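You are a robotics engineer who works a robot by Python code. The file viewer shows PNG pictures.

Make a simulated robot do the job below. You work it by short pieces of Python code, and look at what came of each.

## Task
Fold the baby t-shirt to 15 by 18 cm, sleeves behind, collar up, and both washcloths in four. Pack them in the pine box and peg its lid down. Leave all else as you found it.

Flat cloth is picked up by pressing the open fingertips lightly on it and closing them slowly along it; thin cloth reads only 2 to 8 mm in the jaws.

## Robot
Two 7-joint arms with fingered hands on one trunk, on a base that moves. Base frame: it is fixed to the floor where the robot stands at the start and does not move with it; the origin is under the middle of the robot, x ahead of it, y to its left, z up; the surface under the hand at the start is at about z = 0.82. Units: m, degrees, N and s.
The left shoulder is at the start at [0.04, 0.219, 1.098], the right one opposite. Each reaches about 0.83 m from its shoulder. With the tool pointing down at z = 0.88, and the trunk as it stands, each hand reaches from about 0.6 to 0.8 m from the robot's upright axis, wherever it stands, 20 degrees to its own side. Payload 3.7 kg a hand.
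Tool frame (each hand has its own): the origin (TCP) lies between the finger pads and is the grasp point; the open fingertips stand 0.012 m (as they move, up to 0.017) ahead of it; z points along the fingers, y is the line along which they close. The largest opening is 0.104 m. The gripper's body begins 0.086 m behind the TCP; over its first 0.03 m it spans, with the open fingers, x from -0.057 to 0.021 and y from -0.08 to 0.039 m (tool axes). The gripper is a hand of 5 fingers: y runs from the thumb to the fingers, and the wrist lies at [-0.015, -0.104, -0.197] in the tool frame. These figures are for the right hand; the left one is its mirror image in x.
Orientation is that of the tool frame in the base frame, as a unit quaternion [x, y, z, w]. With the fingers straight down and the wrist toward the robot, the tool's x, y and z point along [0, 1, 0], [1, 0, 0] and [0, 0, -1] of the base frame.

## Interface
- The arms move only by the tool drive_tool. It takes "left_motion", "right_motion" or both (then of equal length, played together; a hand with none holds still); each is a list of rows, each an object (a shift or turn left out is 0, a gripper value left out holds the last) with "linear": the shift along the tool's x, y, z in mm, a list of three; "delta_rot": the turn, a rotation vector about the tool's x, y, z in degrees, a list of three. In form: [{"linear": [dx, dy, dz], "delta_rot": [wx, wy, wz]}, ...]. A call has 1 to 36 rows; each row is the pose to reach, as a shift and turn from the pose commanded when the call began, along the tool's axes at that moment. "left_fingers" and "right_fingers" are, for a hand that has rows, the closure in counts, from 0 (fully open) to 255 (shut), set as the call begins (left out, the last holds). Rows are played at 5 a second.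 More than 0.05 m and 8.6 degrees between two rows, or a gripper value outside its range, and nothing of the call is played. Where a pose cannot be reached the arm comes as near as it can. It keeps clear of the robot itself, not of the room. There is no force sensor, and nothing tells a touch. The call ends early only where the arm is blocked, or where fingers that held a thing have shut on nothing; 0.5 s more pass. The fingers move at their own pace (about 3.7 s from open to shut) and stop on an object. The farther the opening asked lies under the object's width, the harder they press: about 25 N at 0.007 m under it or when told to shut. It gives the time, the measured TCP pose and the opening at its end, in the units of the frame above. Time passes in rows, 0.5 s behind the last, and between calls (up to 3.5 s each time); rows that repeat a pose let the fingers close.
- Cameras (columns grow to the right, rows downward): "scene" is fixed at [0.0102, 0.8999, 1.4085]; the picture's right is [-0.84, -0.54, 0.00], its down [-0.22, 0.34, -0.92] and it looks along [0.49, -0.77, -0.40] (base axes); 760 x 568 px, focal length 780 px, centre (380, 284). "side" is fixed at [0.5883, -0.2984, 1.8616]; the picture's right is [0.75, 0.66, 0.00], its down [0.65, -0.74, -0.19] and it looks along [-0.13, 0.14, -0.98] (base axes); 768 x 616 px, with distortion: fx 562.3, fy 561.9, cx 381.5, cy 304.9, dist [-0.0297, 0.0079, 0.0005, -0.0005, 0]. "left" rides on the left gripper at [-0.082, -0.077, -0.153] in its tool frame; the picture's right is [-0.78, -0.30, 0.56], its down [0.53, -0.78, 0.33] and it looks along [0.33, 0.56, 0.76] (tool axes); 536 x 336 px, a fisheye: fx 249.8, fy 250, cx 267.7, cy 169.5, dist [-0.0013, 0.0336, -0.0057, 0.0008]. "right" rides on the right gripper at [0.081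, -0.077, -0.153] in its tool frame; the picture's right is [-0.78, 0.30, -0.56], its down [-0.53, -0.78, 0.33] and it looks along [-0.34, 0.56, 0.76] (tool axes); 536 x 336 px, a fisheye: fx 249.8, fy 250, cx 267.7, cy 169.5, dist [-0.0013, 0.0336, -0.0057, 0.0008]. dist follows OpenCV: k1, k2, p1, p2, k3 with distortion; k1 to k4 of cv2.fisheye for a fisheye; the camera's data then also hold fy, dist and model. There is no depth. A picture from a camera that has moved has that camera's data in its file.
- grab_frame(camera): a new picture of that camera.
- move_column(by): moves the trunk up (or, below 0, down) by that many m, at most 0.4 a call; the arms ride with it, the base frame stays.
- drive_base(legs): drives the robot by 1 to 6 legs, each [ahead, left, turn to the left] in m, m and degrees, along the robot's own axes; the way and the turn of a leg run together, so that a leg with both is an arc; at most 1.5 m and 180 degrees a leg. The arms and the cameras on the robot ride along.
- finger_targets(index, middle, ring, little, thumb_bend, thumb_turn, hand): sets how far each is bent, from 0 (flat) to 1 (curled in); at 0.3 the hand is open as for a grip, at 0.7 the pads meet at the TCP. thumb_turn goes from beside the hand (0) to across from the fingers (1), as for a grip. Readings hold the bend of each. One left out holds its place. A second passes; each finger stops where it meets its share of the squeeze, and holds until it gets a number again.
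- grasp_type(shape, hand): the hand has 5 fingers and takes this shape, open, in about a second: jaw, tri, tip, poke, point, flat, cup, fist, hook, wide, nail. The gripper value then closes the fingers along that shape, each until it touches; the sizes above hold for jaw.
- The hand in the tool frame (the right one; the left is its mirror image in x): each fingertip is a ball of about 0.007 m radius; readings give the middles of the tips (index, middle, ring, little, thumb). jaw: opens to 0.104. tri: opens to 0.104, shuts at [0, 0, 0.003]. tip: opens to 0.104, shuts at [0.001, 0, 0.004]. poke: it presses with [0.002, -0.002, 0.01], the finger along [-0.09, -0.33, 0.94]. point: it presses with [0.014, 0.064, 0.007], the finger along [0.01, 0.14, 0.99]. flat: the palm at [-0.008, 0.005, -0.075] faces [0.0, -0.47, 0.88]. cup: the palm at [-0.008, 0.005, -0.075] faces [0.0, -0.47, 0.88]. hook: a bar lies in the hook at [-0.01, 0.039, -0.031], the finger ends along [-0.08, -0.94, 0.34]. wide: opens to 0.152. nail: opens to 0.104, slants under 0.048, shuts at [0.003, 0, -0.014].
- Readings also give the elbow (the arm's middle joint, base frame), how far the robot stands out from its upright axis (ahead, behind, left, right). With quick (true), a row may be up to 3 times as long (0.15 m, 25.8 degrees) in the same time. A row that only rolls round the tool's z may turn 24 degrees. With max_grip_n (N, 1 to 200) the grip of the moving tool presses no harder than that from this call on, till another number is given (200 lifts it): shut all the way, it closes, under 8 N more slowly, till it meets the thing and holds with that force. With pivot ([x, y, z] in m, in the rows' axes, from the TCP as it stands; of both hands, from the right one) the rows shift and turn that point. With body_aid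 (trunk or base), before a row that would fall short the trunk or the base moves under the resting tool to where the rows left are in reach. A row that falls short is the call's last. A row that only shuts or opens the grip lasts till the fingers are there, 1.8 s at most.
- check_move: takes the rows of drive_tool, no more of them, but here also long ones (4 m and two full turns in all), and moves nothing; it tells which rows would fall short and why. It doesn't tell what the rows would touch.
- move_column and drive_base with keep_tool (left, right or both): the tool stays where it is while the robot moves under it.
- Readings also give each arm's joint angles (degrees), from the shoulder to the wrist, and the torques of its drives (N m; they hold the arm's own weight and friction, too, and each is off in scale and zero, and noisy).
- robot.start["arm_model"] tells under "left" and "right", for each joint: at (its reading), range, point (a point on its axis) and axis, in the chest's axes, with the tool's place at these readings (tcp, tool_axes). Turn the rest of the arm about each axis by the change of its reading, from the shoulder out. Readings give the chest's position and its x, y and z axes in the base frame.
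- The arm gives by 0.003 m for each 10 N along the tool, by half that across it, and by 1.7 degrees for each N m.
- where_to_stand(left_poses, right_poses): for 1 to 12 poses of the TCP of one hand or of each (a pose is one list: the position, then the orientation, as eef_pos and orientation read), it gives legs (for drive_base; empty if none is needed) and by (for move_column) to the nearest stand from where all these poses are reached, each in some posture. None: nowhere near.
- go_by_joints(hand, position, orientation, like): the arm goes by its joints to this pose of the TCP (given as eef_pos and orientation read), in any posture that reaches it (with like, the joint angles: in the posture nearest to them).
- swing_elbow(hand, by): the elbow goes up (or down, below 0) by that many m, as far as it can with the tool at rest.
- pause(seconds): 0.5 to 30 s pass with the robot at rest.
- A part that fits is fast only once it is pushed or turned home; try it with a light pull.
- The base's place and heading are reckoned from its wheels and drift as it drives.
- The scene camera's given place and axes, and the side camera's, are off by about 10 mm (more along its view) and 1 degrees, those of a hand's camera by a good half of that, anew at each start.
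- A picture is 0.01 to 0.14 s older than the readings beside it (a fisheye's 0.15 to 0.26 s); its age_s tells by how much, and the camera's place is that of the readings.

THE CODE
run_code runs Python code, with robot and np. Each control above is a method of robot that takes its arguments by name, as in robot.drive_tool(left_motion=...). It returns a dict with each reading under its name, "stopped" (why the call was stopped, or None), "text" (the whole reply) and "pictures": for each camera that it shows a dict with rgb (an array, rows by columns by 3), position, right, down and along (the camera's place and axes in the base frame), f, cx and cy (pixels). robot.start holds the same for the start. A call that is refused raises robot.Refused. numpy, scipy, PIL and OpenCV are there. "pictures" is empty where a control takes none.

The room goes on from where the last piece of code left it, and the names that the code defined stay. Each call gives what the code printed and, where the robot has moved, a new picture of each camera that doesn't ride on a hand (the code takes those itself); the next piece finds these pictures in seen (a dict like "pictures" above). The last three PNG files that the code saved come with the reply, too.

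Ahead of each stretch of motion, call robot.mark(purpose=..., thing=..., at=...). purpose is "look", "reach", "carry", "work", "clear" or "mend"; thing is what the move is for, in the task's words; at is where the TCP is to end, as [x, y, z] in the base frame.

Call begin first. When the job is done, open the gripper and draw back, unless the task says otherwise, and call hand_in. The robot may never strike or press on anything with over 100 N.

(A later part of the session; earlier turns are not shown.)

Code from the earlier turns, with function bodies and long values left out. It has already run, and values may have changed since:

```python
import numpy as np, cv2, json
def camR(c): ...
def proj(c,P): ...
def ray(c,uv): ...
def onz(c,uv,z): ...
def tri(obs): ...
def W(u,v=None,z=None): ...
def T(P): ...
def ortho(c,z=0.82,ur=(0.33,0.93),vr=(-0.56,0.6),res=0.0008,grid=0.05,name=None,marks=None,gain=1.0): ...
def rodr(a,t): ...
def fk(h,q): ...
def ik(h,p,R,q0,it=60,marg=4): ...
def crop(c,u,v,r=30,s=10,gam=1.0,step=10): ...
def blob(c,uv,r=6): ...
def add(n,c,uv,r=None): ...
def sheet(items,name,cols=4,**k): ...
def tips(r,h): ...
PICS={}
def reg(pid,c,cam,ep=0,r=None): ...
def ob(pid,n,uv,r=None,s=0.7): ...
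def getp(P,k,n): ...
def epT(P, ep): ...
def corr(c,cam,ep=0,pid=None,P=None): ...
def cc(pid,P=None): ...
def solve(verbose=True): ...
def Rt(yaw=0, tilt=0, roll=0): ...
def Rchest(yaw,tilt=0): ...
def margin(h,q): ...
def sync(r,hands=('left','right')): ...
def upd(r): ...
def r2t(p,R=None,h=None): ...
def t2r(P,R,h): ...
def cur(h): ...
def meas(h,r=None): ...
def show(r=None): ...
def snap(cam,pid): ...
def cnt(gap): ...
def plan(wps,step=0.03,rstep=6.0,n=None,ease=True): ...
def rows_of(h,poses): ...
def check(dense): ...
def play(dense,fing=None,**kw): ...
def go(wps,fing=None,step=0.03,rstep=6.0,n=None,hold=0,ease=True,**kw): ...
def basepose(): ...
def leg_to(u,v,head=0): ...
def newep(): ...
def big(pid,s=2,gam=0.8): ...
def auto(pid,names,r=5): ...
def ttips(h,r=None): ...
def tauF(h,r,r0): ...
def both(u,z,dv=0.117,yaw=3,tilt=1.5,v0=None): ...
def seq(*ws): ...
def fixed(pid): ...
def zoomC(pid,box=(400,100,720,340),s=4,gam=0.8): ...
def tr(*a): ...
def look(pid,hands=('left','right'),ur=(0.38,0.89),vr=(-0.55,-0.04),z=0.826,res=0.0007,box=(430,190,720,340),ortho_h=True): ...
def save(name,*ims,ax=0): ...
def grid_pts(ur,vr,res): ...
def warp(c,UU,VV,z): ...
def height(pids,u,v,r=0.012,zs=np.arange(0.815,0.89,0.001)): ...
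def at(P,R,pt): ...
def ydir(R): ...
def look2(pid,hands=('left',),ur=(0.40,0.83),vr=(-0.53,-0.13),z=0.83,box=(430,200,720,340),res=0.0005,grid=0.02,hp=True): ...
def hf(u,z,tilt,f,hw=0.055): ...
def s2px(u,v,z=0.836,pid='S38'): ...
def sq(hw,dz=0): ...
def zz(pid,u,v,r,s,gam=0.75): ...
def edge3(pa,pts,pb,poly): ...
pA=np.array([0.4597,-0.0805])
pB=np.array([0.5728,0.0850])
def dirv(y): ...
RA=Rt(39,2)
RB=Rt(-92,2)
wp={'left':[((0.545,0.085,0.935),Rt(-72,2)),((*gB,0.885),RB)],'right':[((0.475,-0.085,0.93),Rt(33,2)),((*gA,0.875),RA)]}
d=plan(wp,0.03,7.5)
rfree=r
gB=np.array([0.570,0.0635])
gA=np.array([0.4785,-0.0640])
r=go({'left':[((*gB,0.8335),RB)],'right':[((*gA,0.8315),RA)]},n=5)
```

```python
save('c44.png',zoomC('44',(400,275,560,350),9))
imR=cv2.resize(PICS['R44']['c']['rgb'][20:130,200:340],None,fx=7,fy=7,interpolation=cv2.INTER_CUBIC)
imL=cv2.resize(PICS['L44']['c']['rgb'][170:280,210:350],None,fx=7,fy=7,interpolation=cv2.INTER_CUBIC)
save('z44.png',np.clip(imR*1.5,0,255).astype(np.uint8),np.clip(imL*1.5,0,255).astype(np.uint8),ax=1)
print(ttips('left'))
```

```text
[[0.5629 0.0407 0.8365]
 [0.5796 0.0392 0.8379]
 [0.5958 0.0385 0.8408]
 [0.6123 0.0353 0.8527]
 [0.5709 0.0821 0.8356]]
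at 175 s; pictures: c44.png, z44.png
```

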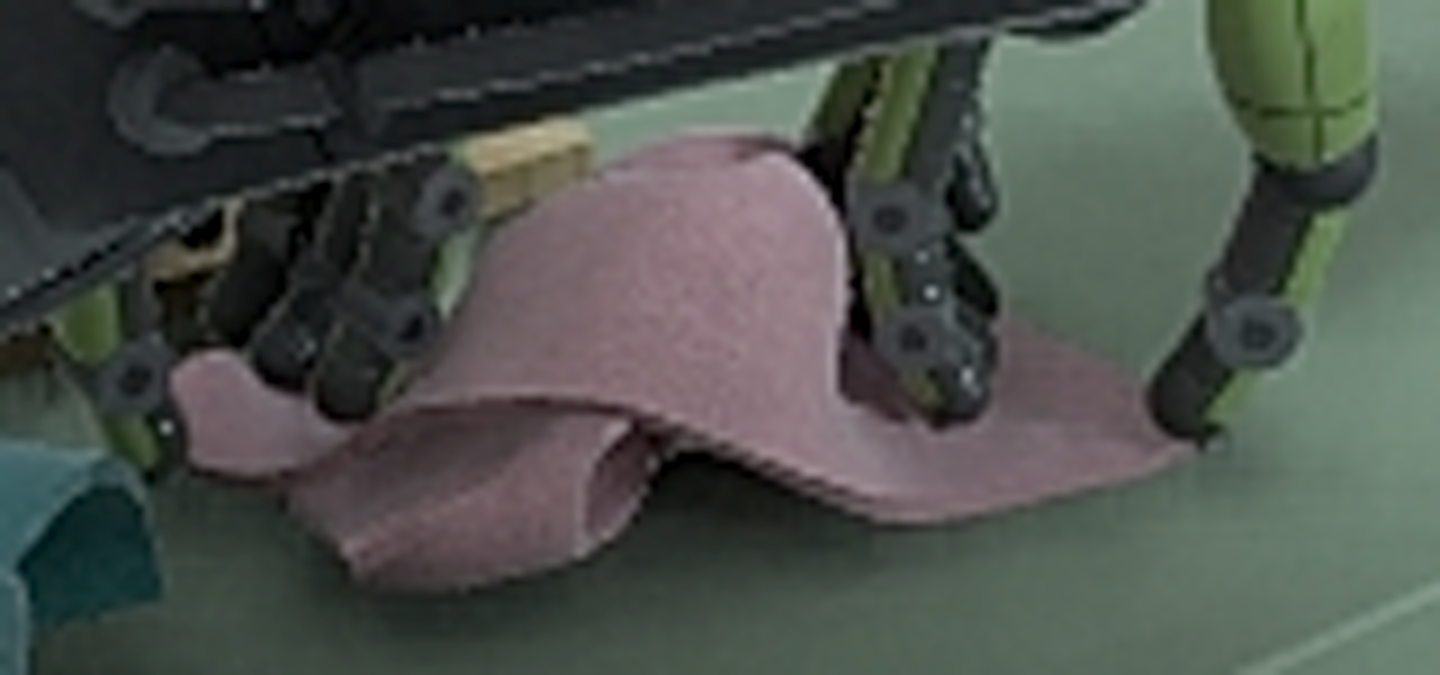

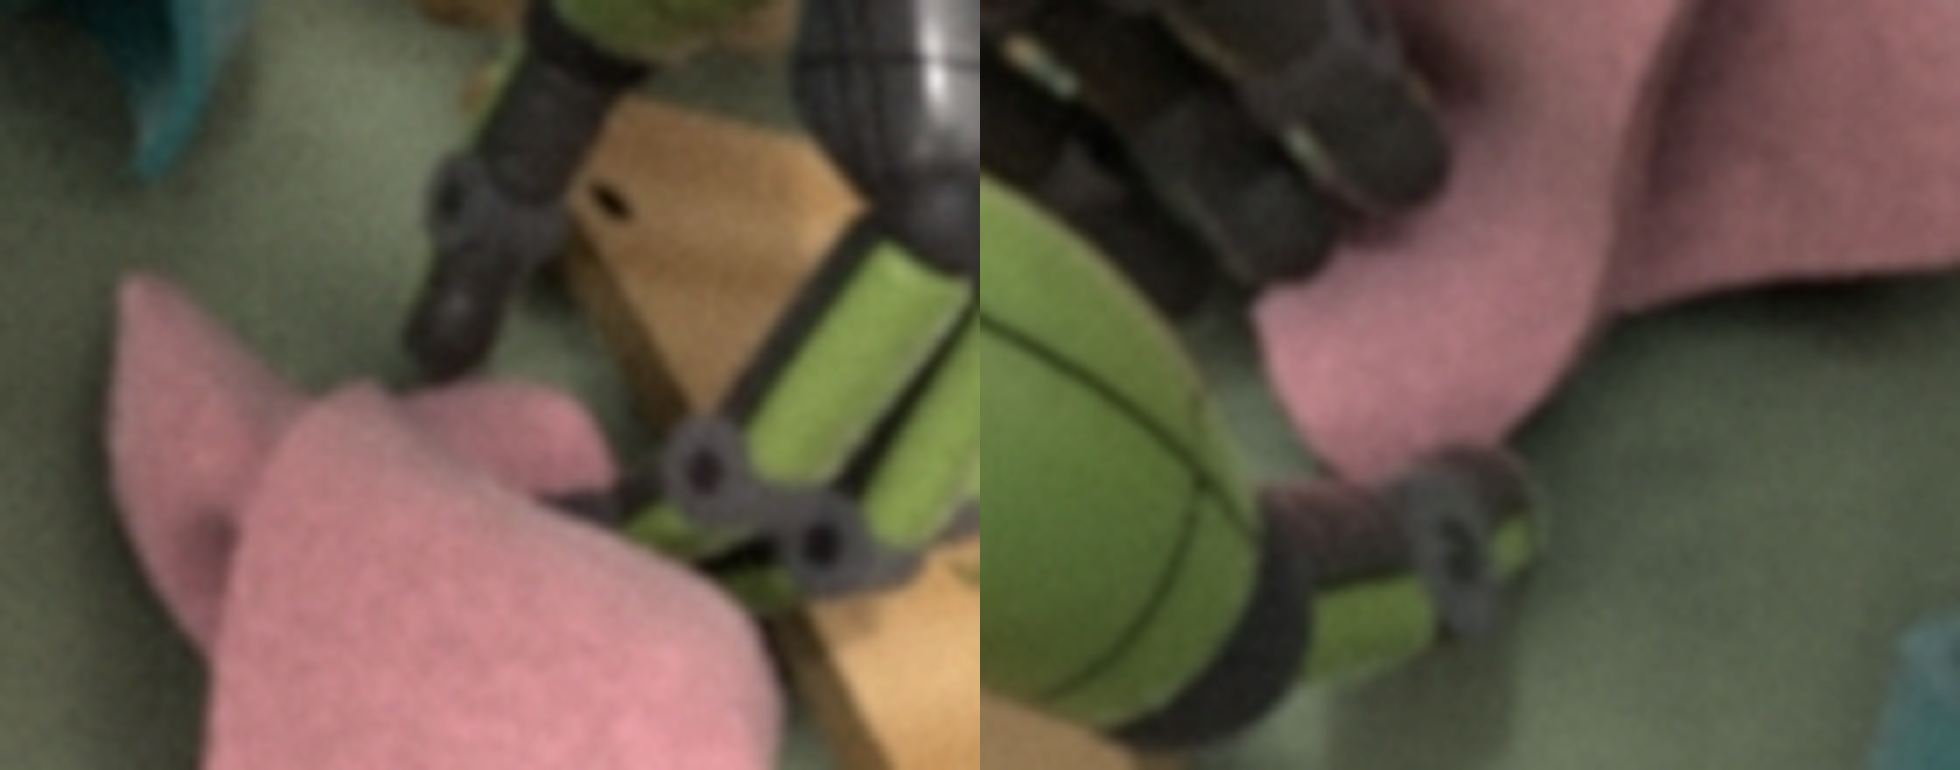

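```python
robot.mark(purpose='work',thing='pink washcloth',at=W(*gB,0.835).tolist())
RB2=Rt(-92,7)
r=go({'left':[((*(gB+dirv(-92)*0.009),0.8345),RB2)],'right':[((*(gA+dirv(39)*0.009),0.832),RA)]},fing={'left':255,'right':255},n=4,hold=3); show()
fixed('45'); snap('left','L45'); snap('right','R45')
def zh(pid,hands=('left','right'),s=6,gain=1.4):
    ims=[]
    for h in hands:
        c=PICS[h[0].upper()+pid]['c']; x0=190 if h=='left' else 186
        ims.append(np.clip(cv2.resize(c['rgb'][140:290,x0:x0+160],None,fx=s,fy=s,interpolation=cv2.INTER_CUBIC)*gain,0,255).astype(np.uint8))
    save('z%s.png'%pid,*ims,ax=1)
zh('45'); save('c45.png',zoomC('45',(400,275,560,350),9))
```

```text
t 176.8 stopped None chest [0.0346, 0.0002, 1.1984] base [0.0308, -0.0008, -19.1]
left at [0.5703 0.0523 0.84  ] cmd [0.5697 0.0545 0.8345] gap 0.0 q [61.0, 22.0, -69.0, 62.0, 103.0, -64.0, -68.0] tau [10.92, 0.54, 3.56, 1.07, -0.68, 0.41, 0.0]
right at [ 0.4853 -0.0584  0.8344] cmd [ 0.4855 -0.0583  0.832 ] gap 0.0 q [66.0, 42.0, -95.0, 111.0, 37.0, -47.0, 47.0] tau [10.66, 0.81, 3.16, 0.62, 0.15, 0.22, -0.05]
at 177 s; pictures: scene, side, z45.png, c45.png
```

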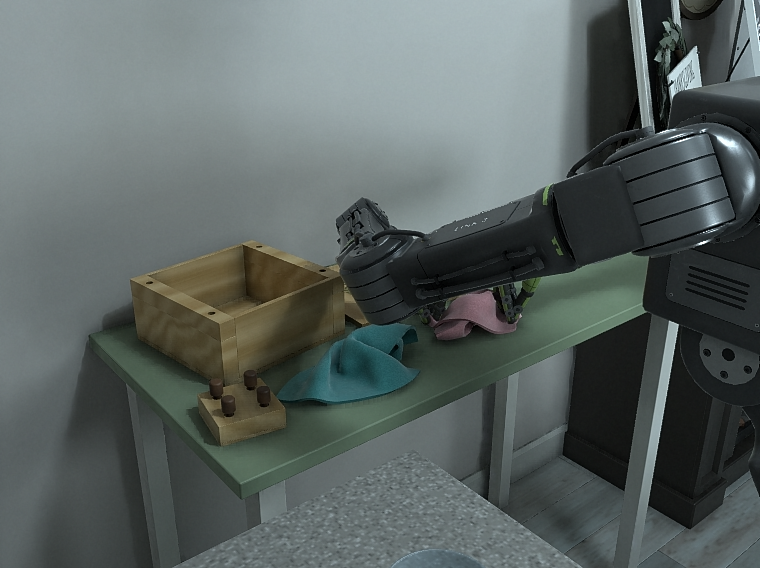

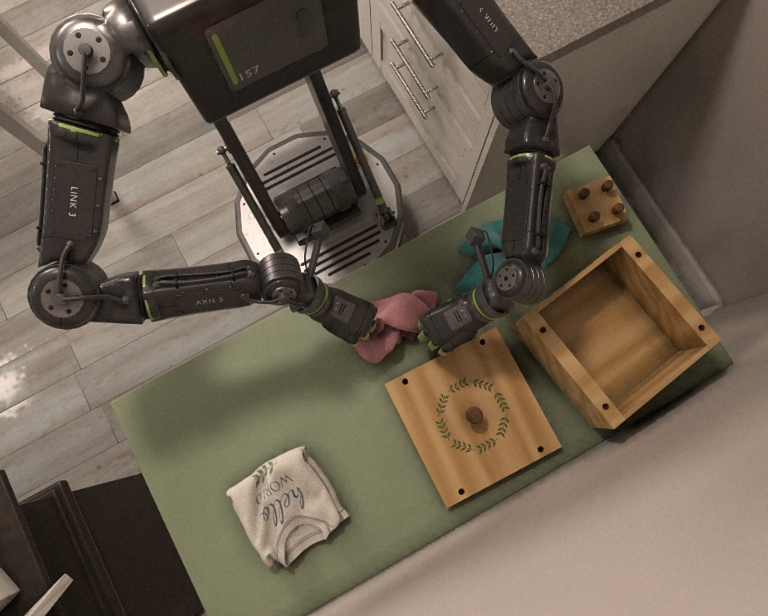

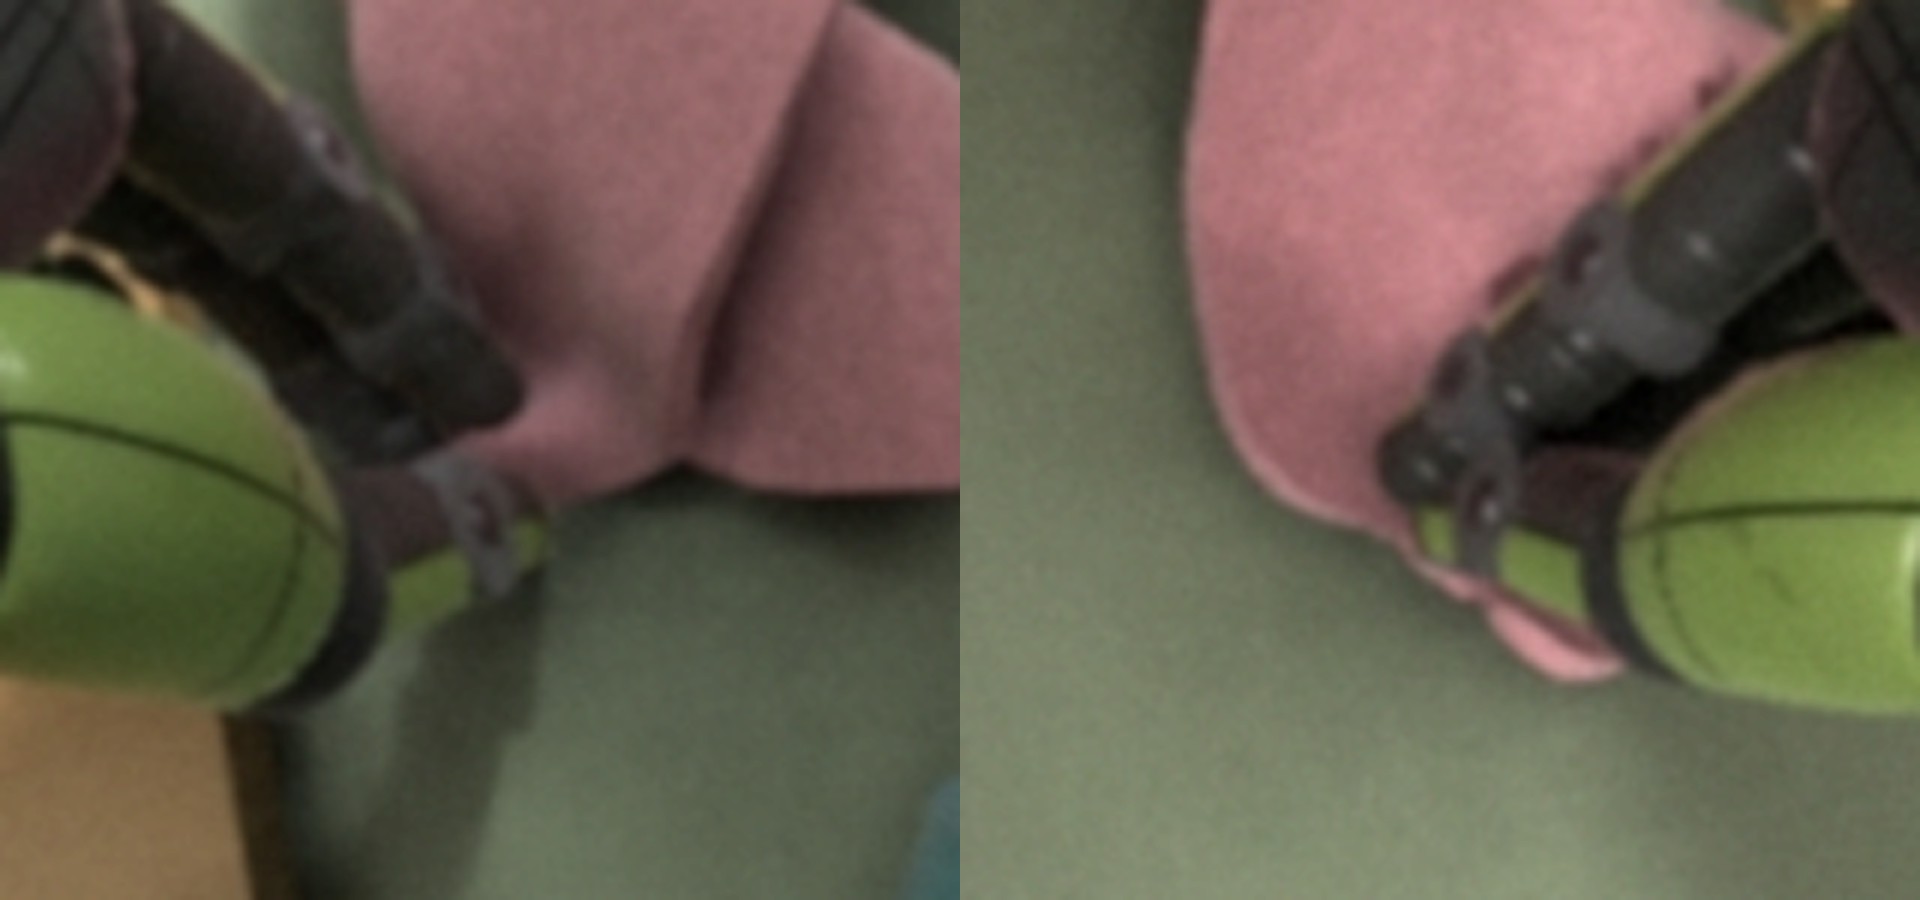

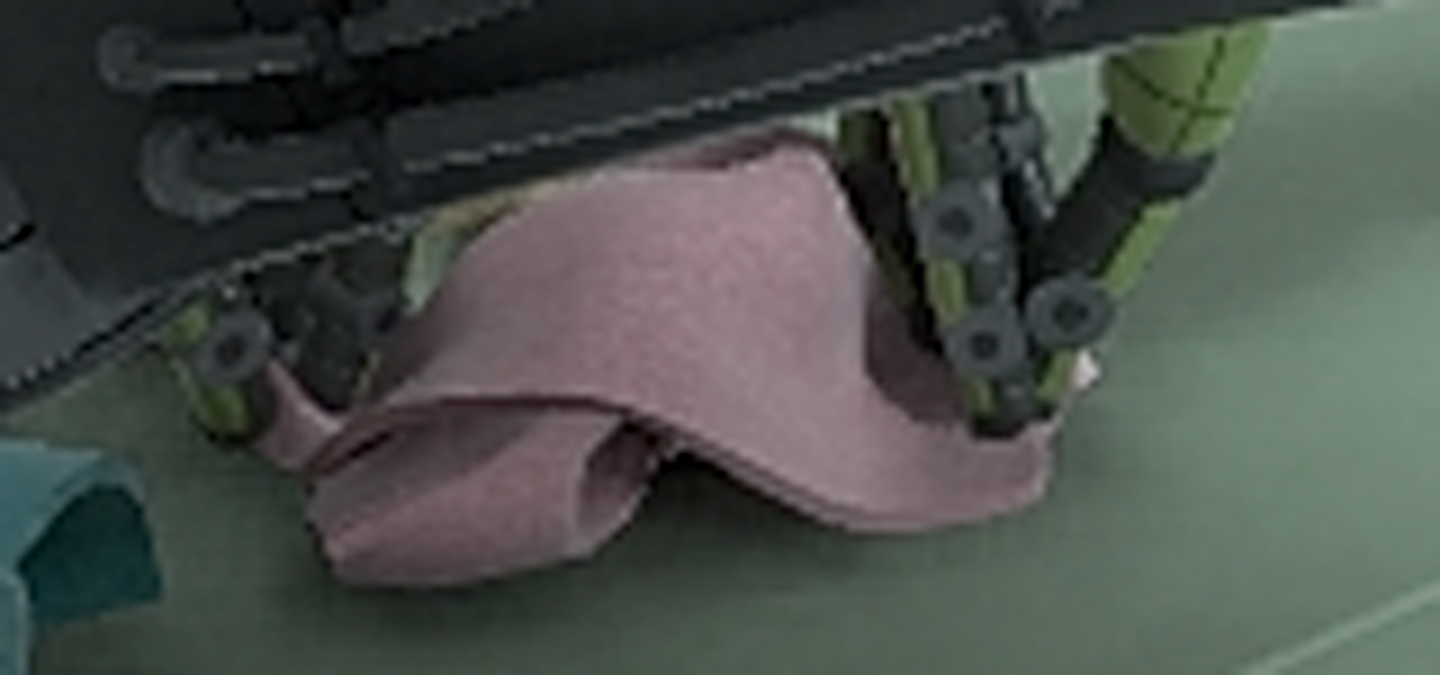

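```python
robot.mark(purpose='work',thing='pink washcloth',at=W(0.5,0.04,1.08).tolist())
pl=cur('left')[0]; pr=cur('right')[0]
r=go({'left':[(pl+[-0.003,0,0.045],Rt(-86,7))],'right':[(pr+[0,-0.008,0.04],RA)]},n=4); show()
fixed('46'); snap('left','L46'); snap('right','R46')
zh('46'); save('c46.png',zoomC('46',(400,260,560,350),9))
```

```text
t 178.3 stopped None chest [0.0361, -0.0007, 1.1984] base [0.0308, -0.0009, -19.1]
left at [0.5669 0.0537 0.8802] cmd [0.5667 0.0545 0.8795] gap 0.0 q [63.0, 27.0, -69.0, 73.0, 99.0, -61.0, -54.0] tau [14.6, -0.31, 7.12, 2.86, 0.48, 0.5, 0.18]
right at [ 0.4861 -0.0676  0.8722] cmd [ 0.4855 -0.0663  0.872 ] gap 0.0 q [70.0, 45.0, -93.0, 115.0, 43.0, -50.0, 45.0] tau [13.17, 0.67, 5.12, 1.01, -0.11, 0.45, -0.09]
at 178 s; pictures: scene, side, z46.png, c46.png
```

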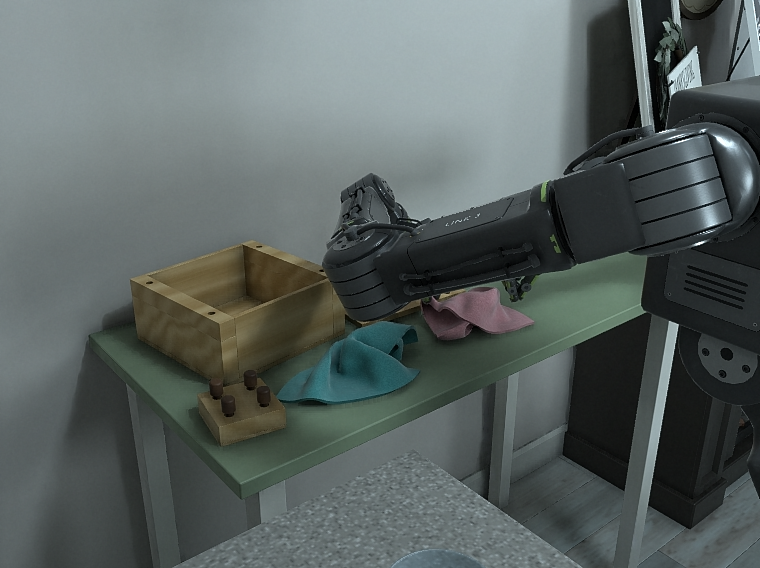

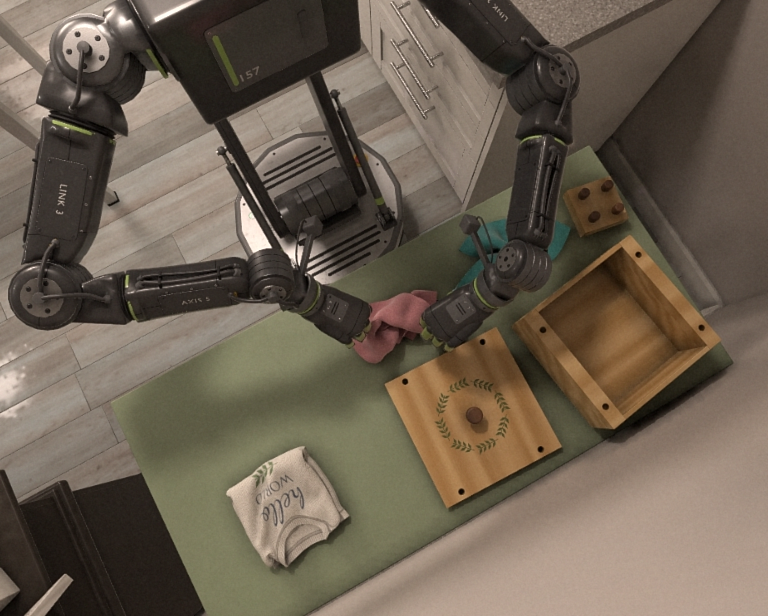

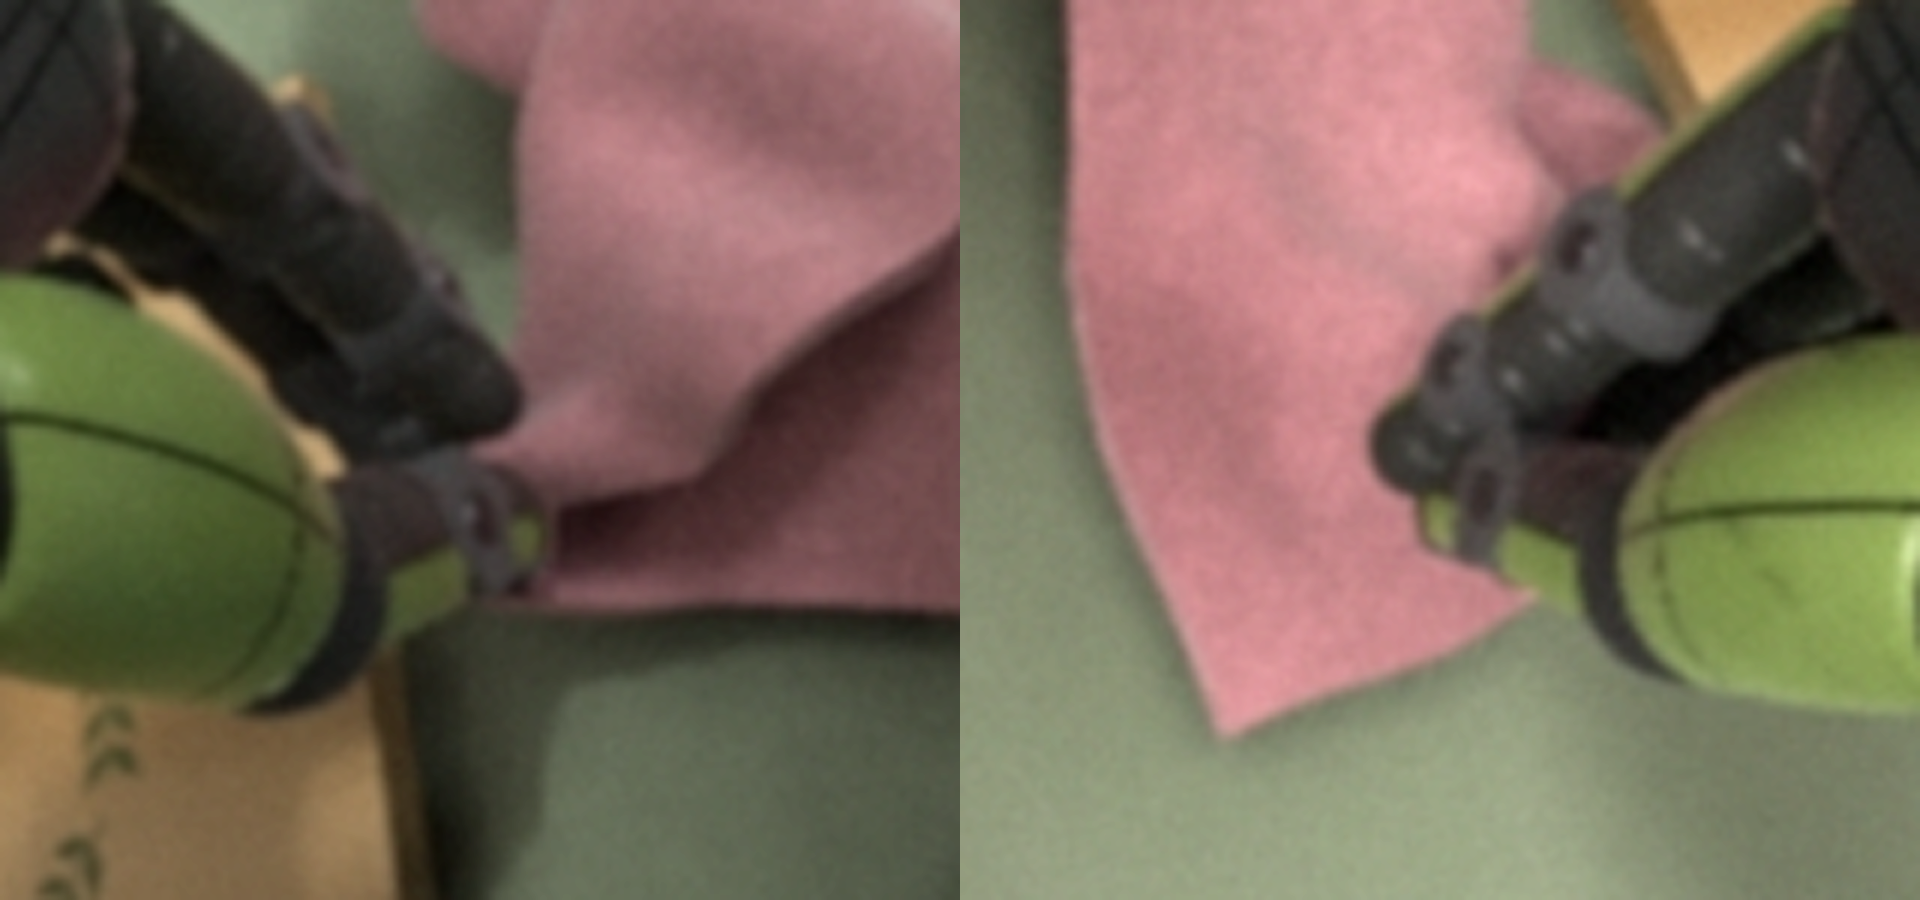

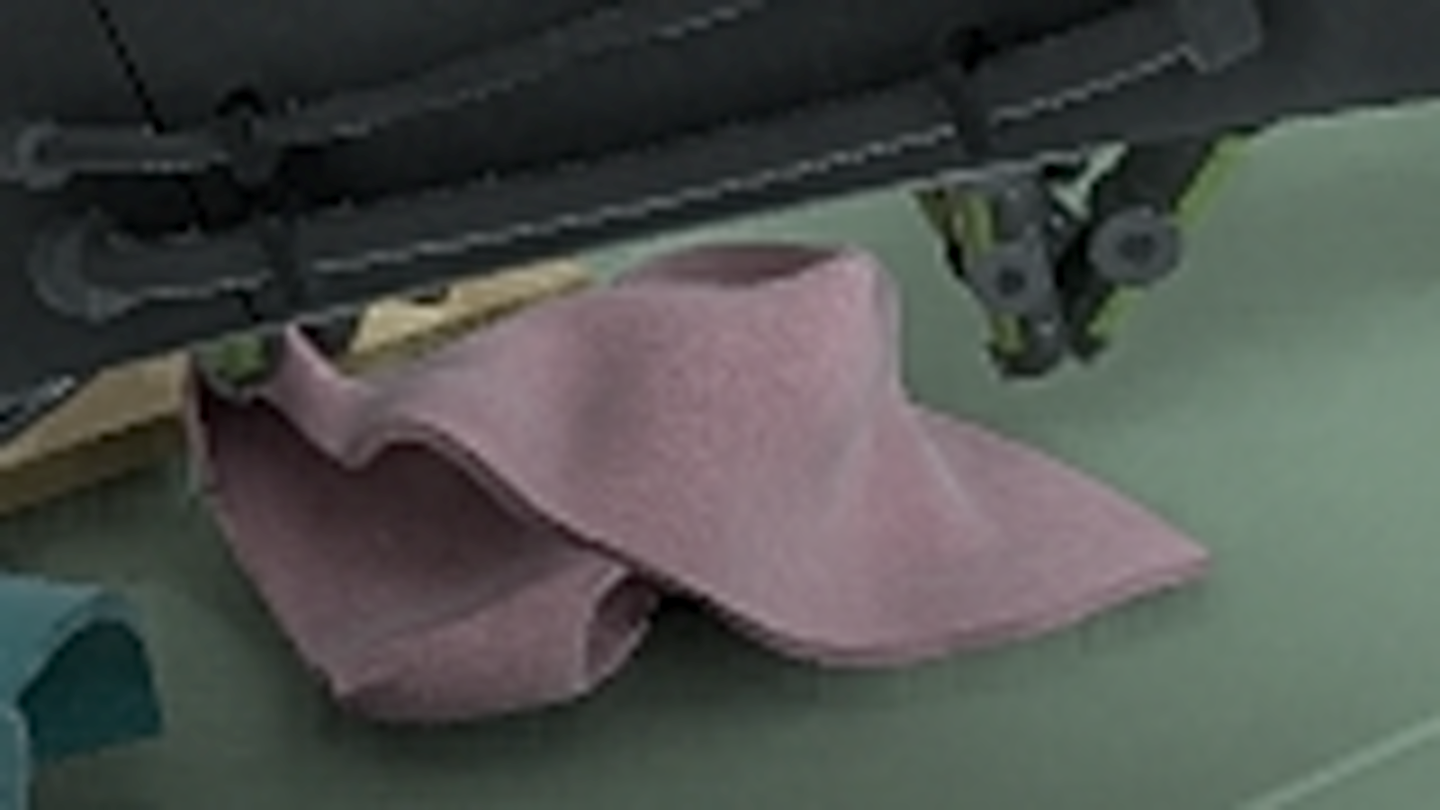

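```python
def up(pid,box,s,gain=1.4):
    c=PICS[pid]['c']; x0,y0,x1,y1=box
    im=np.clip(cv2.resize(c['rgb'][y0:y1,x0:x1],None,fx=s,fy=s,interpolation=cv2.INTER_CUBIC)*gain,0,255).astype(np.uint8)
    for x in range((x0+19)//20*20,x1,20): X=int((x-x0+0.5)*s); cv2.line(im,(X,0),(X,8),(255,255,0),1); cv2.putText(im,str(x),(X+2,20),0,0.45,(255,255,0),1,cv2.LINE_AA)
    for y in range((y0+19)//20*20,y1,20): Y=int((y-y0+0.5)*s); cv2.line(im,(0,Y),(8,Y),(255,255,0),1); cv2.putText(im,str(y),(10,Y+4),0,0.45,(255,255,0),1,cv2.LINE_AA)
    return im
save('z46.png',up('L46',(220,60,400,270),5),up('R46',(170,50,350,280),5),ax=1)
save('y46.png',up('L43',(220,60,400,270),5),up('L42',(300,60,480,210),5),ax=1)
```

```text
at 178 s; pictures: z46.png, y46.png
```

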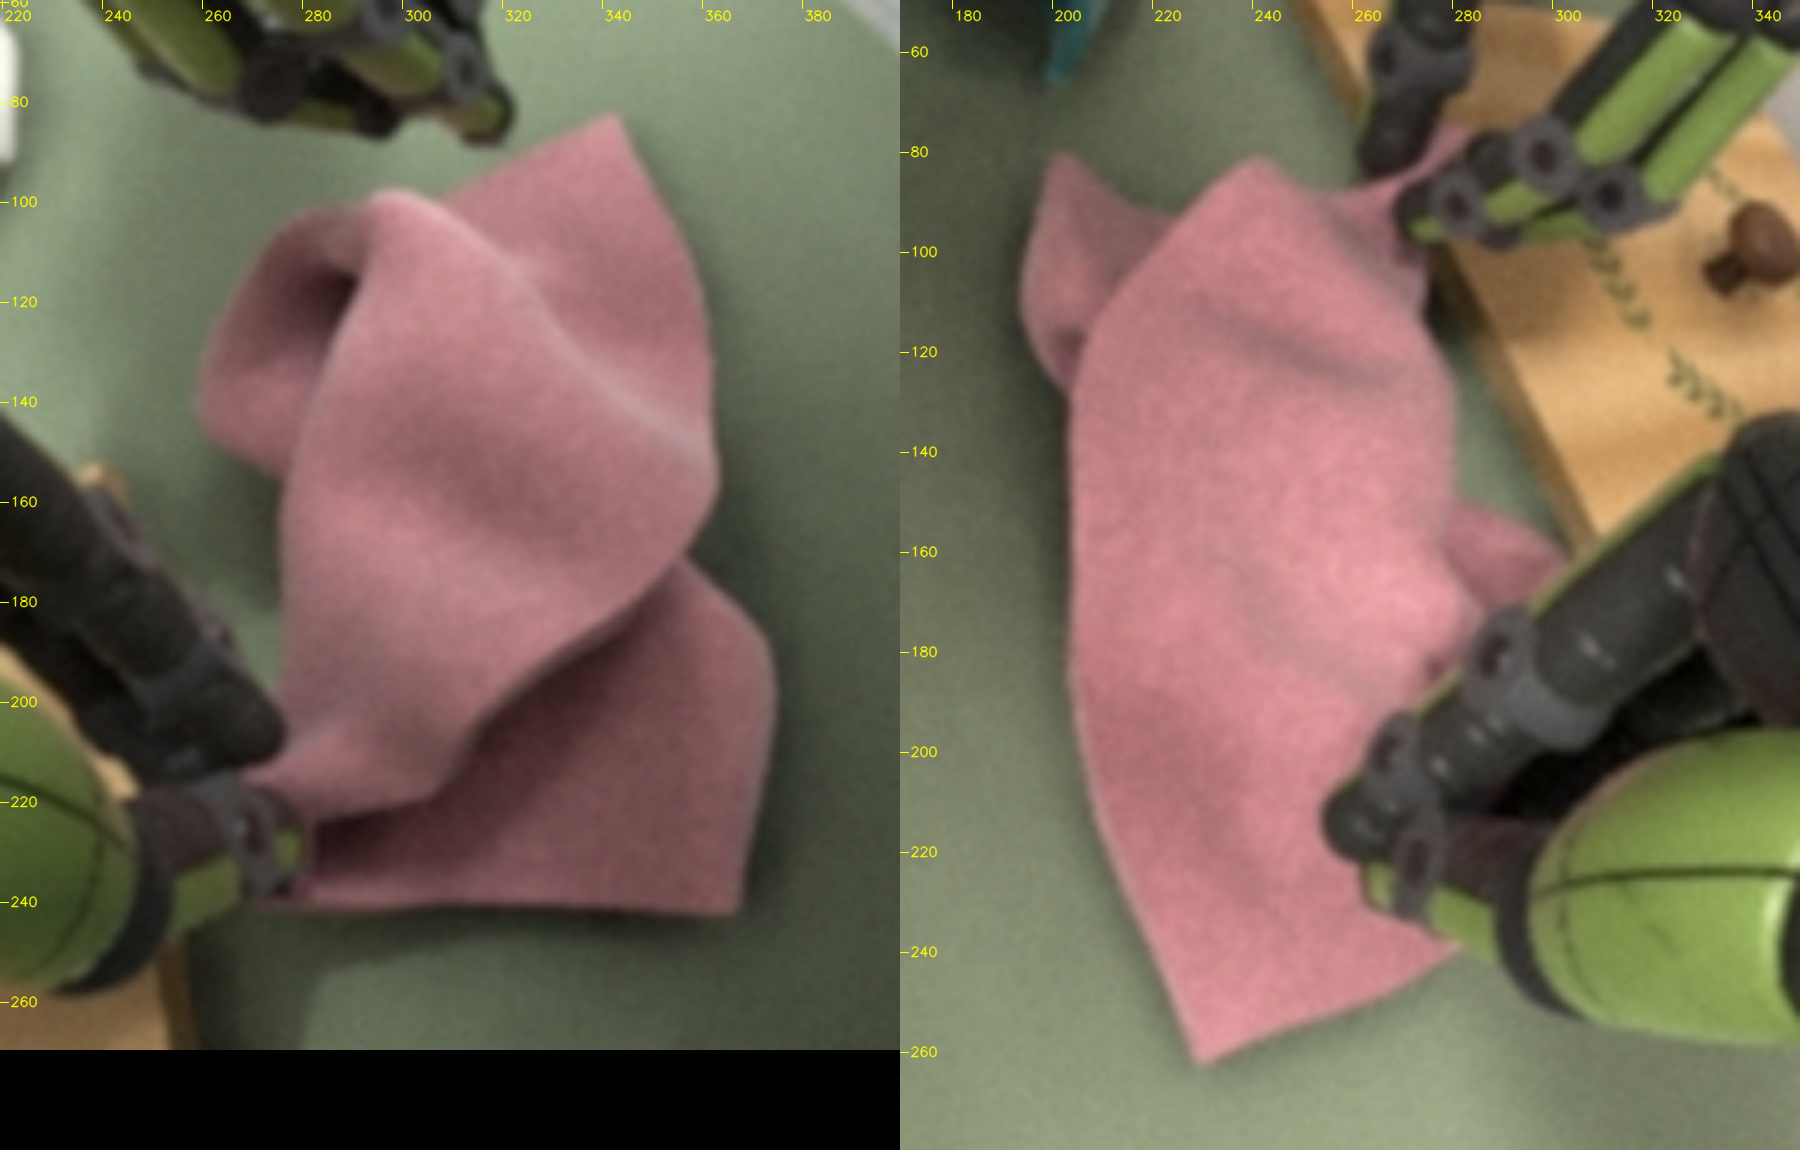

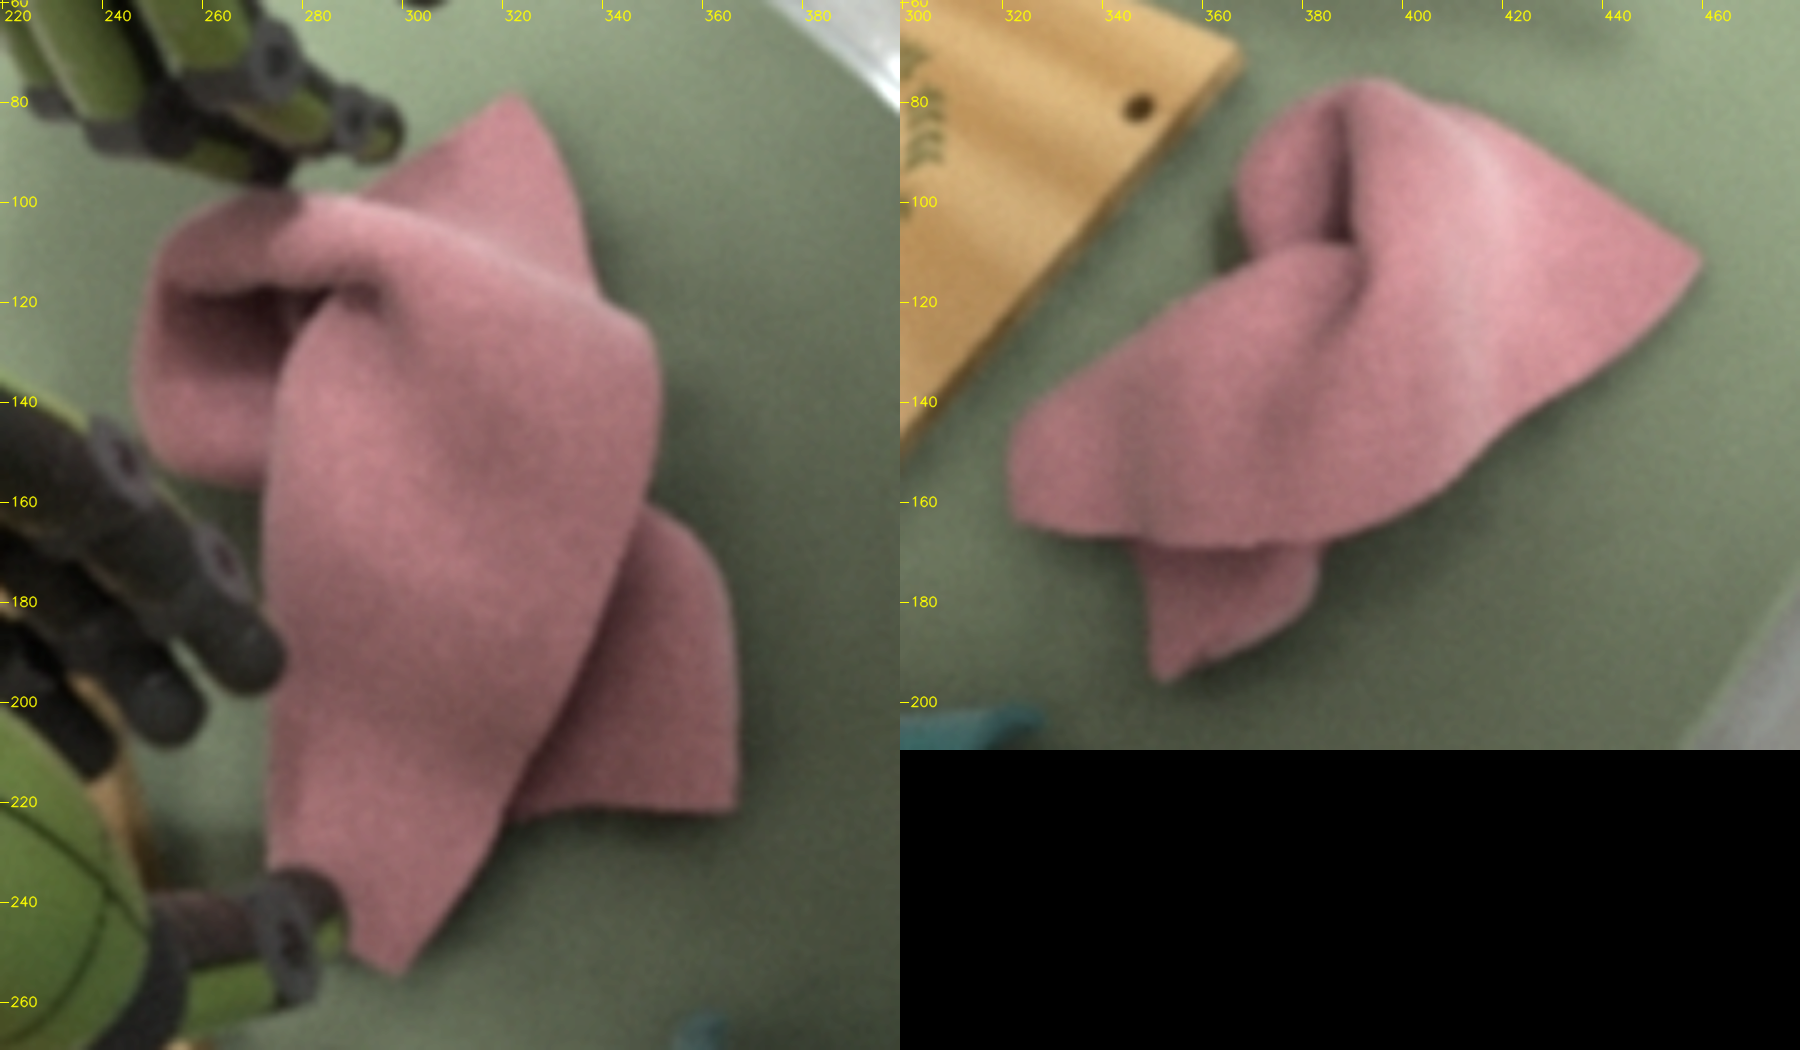

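```python
robot.mark(purpose='mend',thing='pink washcloth',at=W(0.43,-0.09,0.88).tolist())
r=go({'left':[((0.555,0.062,0.93),Rt(-76,8)),((0.53,0.075,0.995),Rt(-62,10))],'right':[((0.445,-0.09,0.885),Rt(30,12)),((0.42,-0.095,0.885),Rt(22,22))]},fing={'right':cnt(0.035)},n=8); show()
fixed('47'); snap('left','L47'); snap('right','R47')
save('h47.png',big('L47'),big('R47')); save('c47.png',zoomC('47',(380,230,580,360),7))
```

```text
t 180.5 stopped None chest [0.0355, -0.0004, 1.1991] base [0.0308, -0.0009, -19.1]
left at [0.5304 0.0738 0.995 ] cmd [0.53  0.075 0.995] gap 0.0 q [71.0, 44.0, -70.0, 105.0, 82.0, -53.0, -5.0] tau [13.06, 0.02, 8.18, 1.1, 0.07, 0.77, 0.1]
right at [ 0.4202 -0.0952  0.885 ] cmd [ 0.42  -0.095  0.885] gap 0.0331 q [47.0, 56.0, -89.0, 138.0, -10.0, -63.0, 79.0] tau [8.26, 2.54, 3.36, 2.8, -0.77, 0.02, -0.05]
at 181 s; pictures: scene, side, h47.png, c47.png
```

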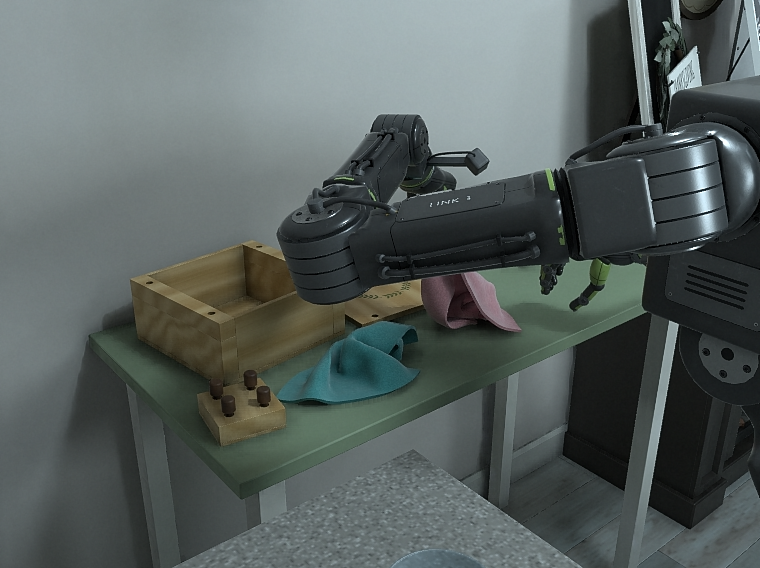

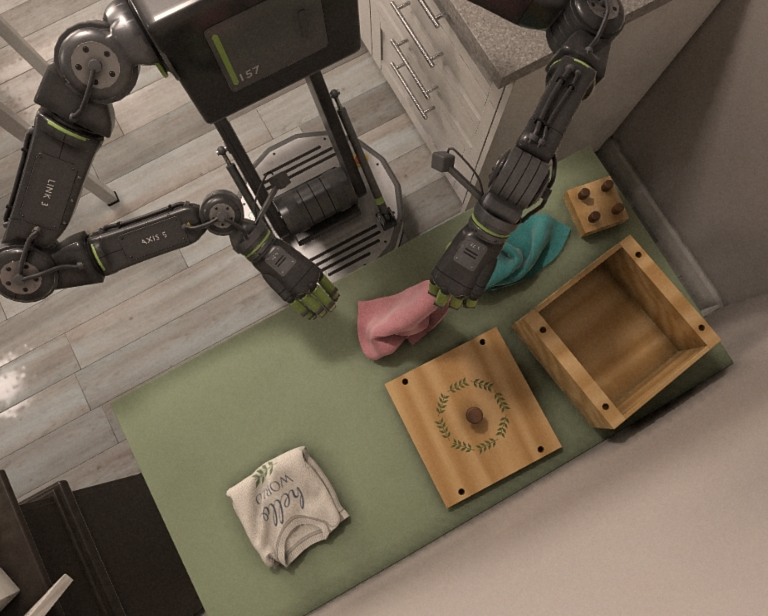

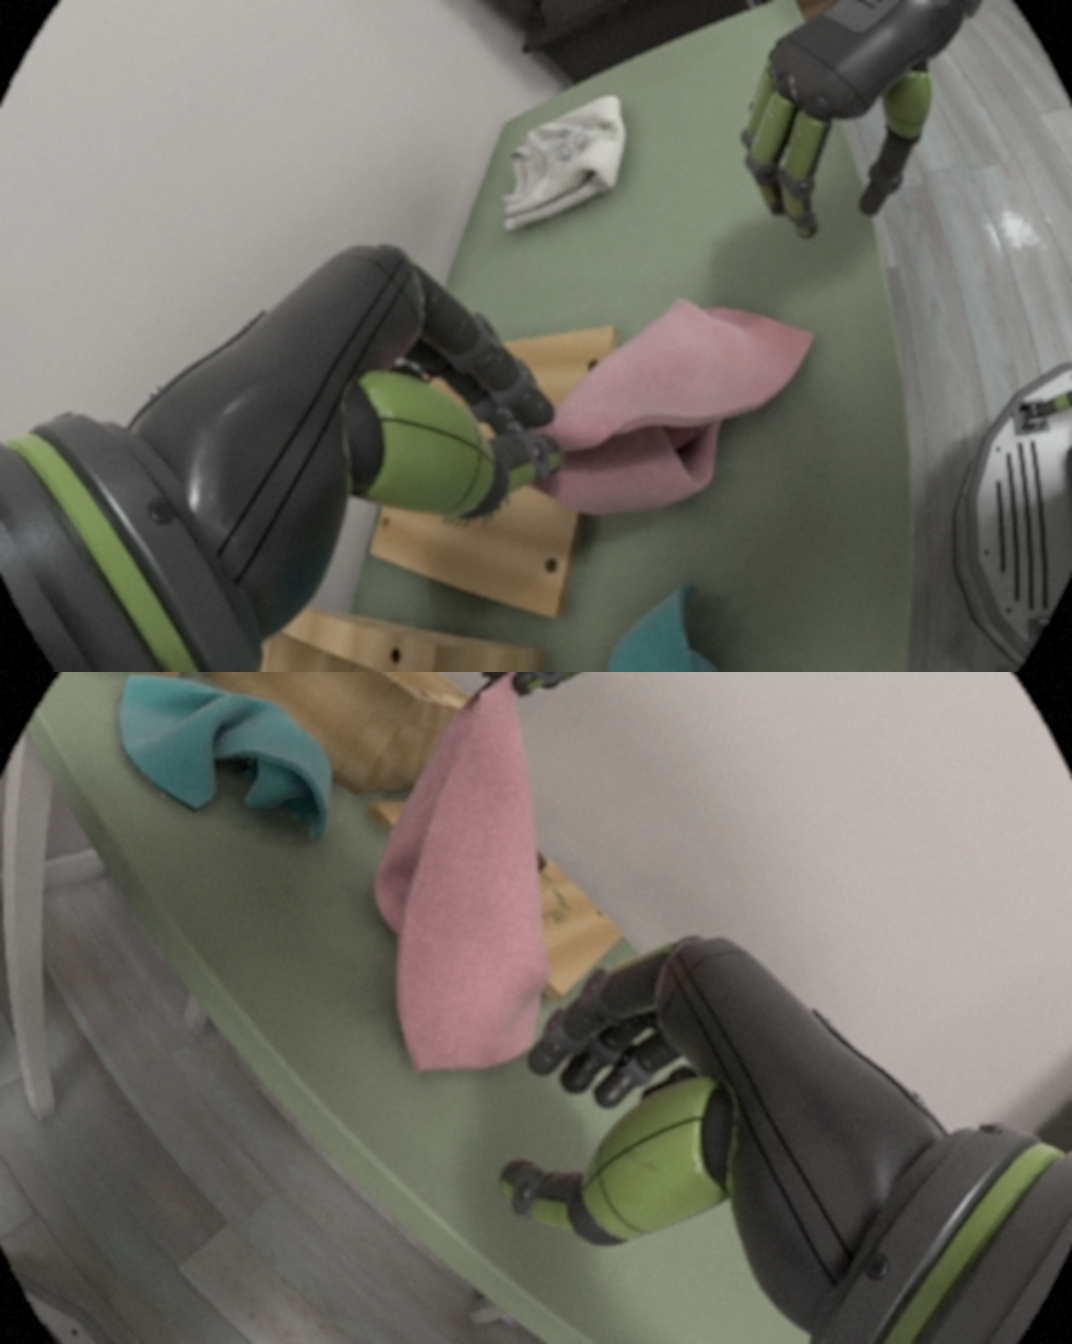

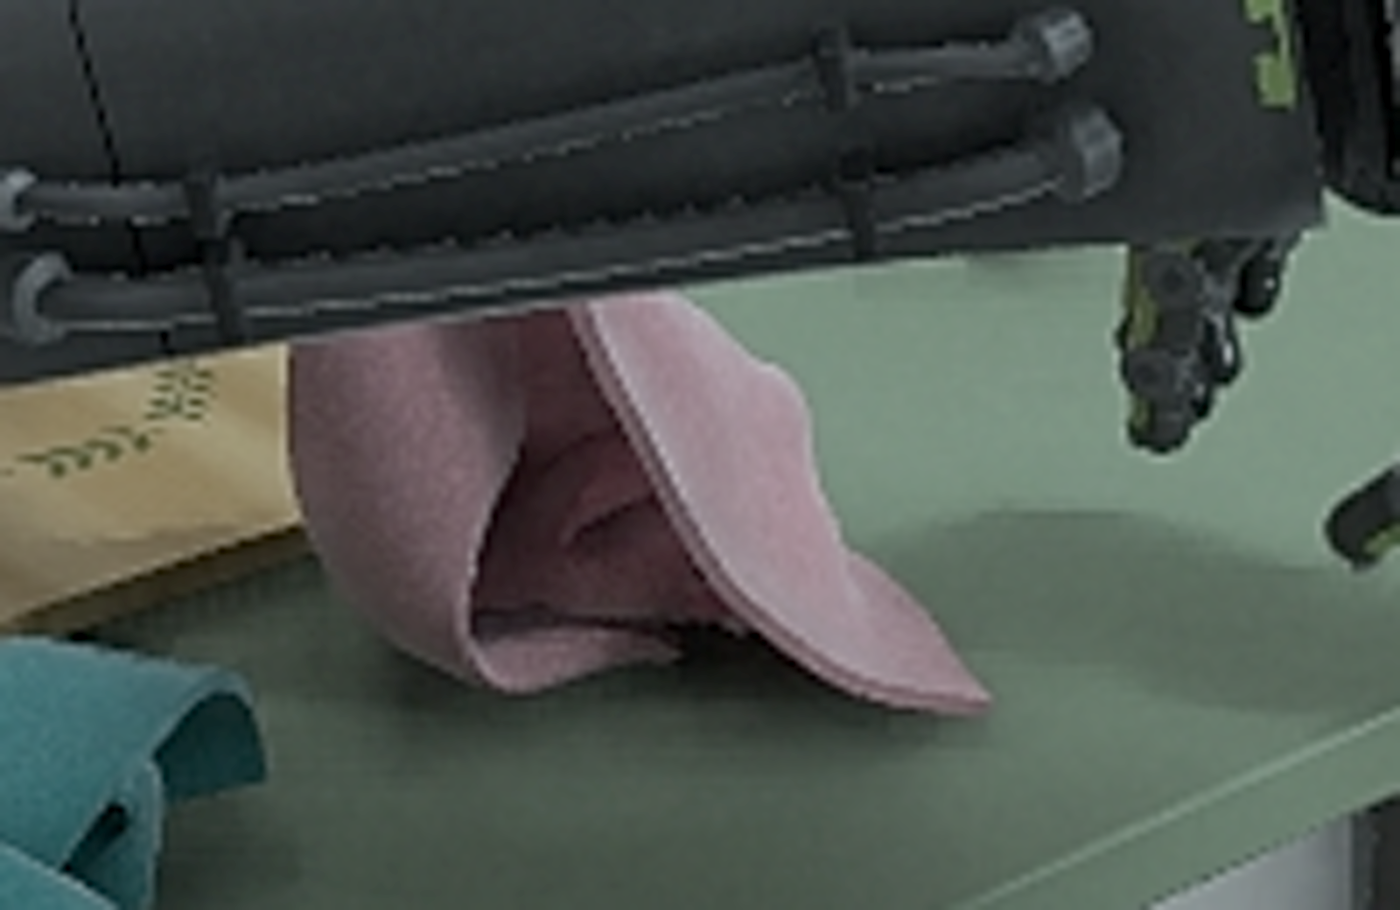

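```python
save('z47.png',up('L47',(320,130,430,240),8),up('R47',(180,110,290,220),8),ax=1)
save('y47.png',up('C47',(450,270,540,345),10),up('S47',(345,280,435,355),10),ax=1)
```

```text
at 181 s; pictures: z47.png, y47.png
```

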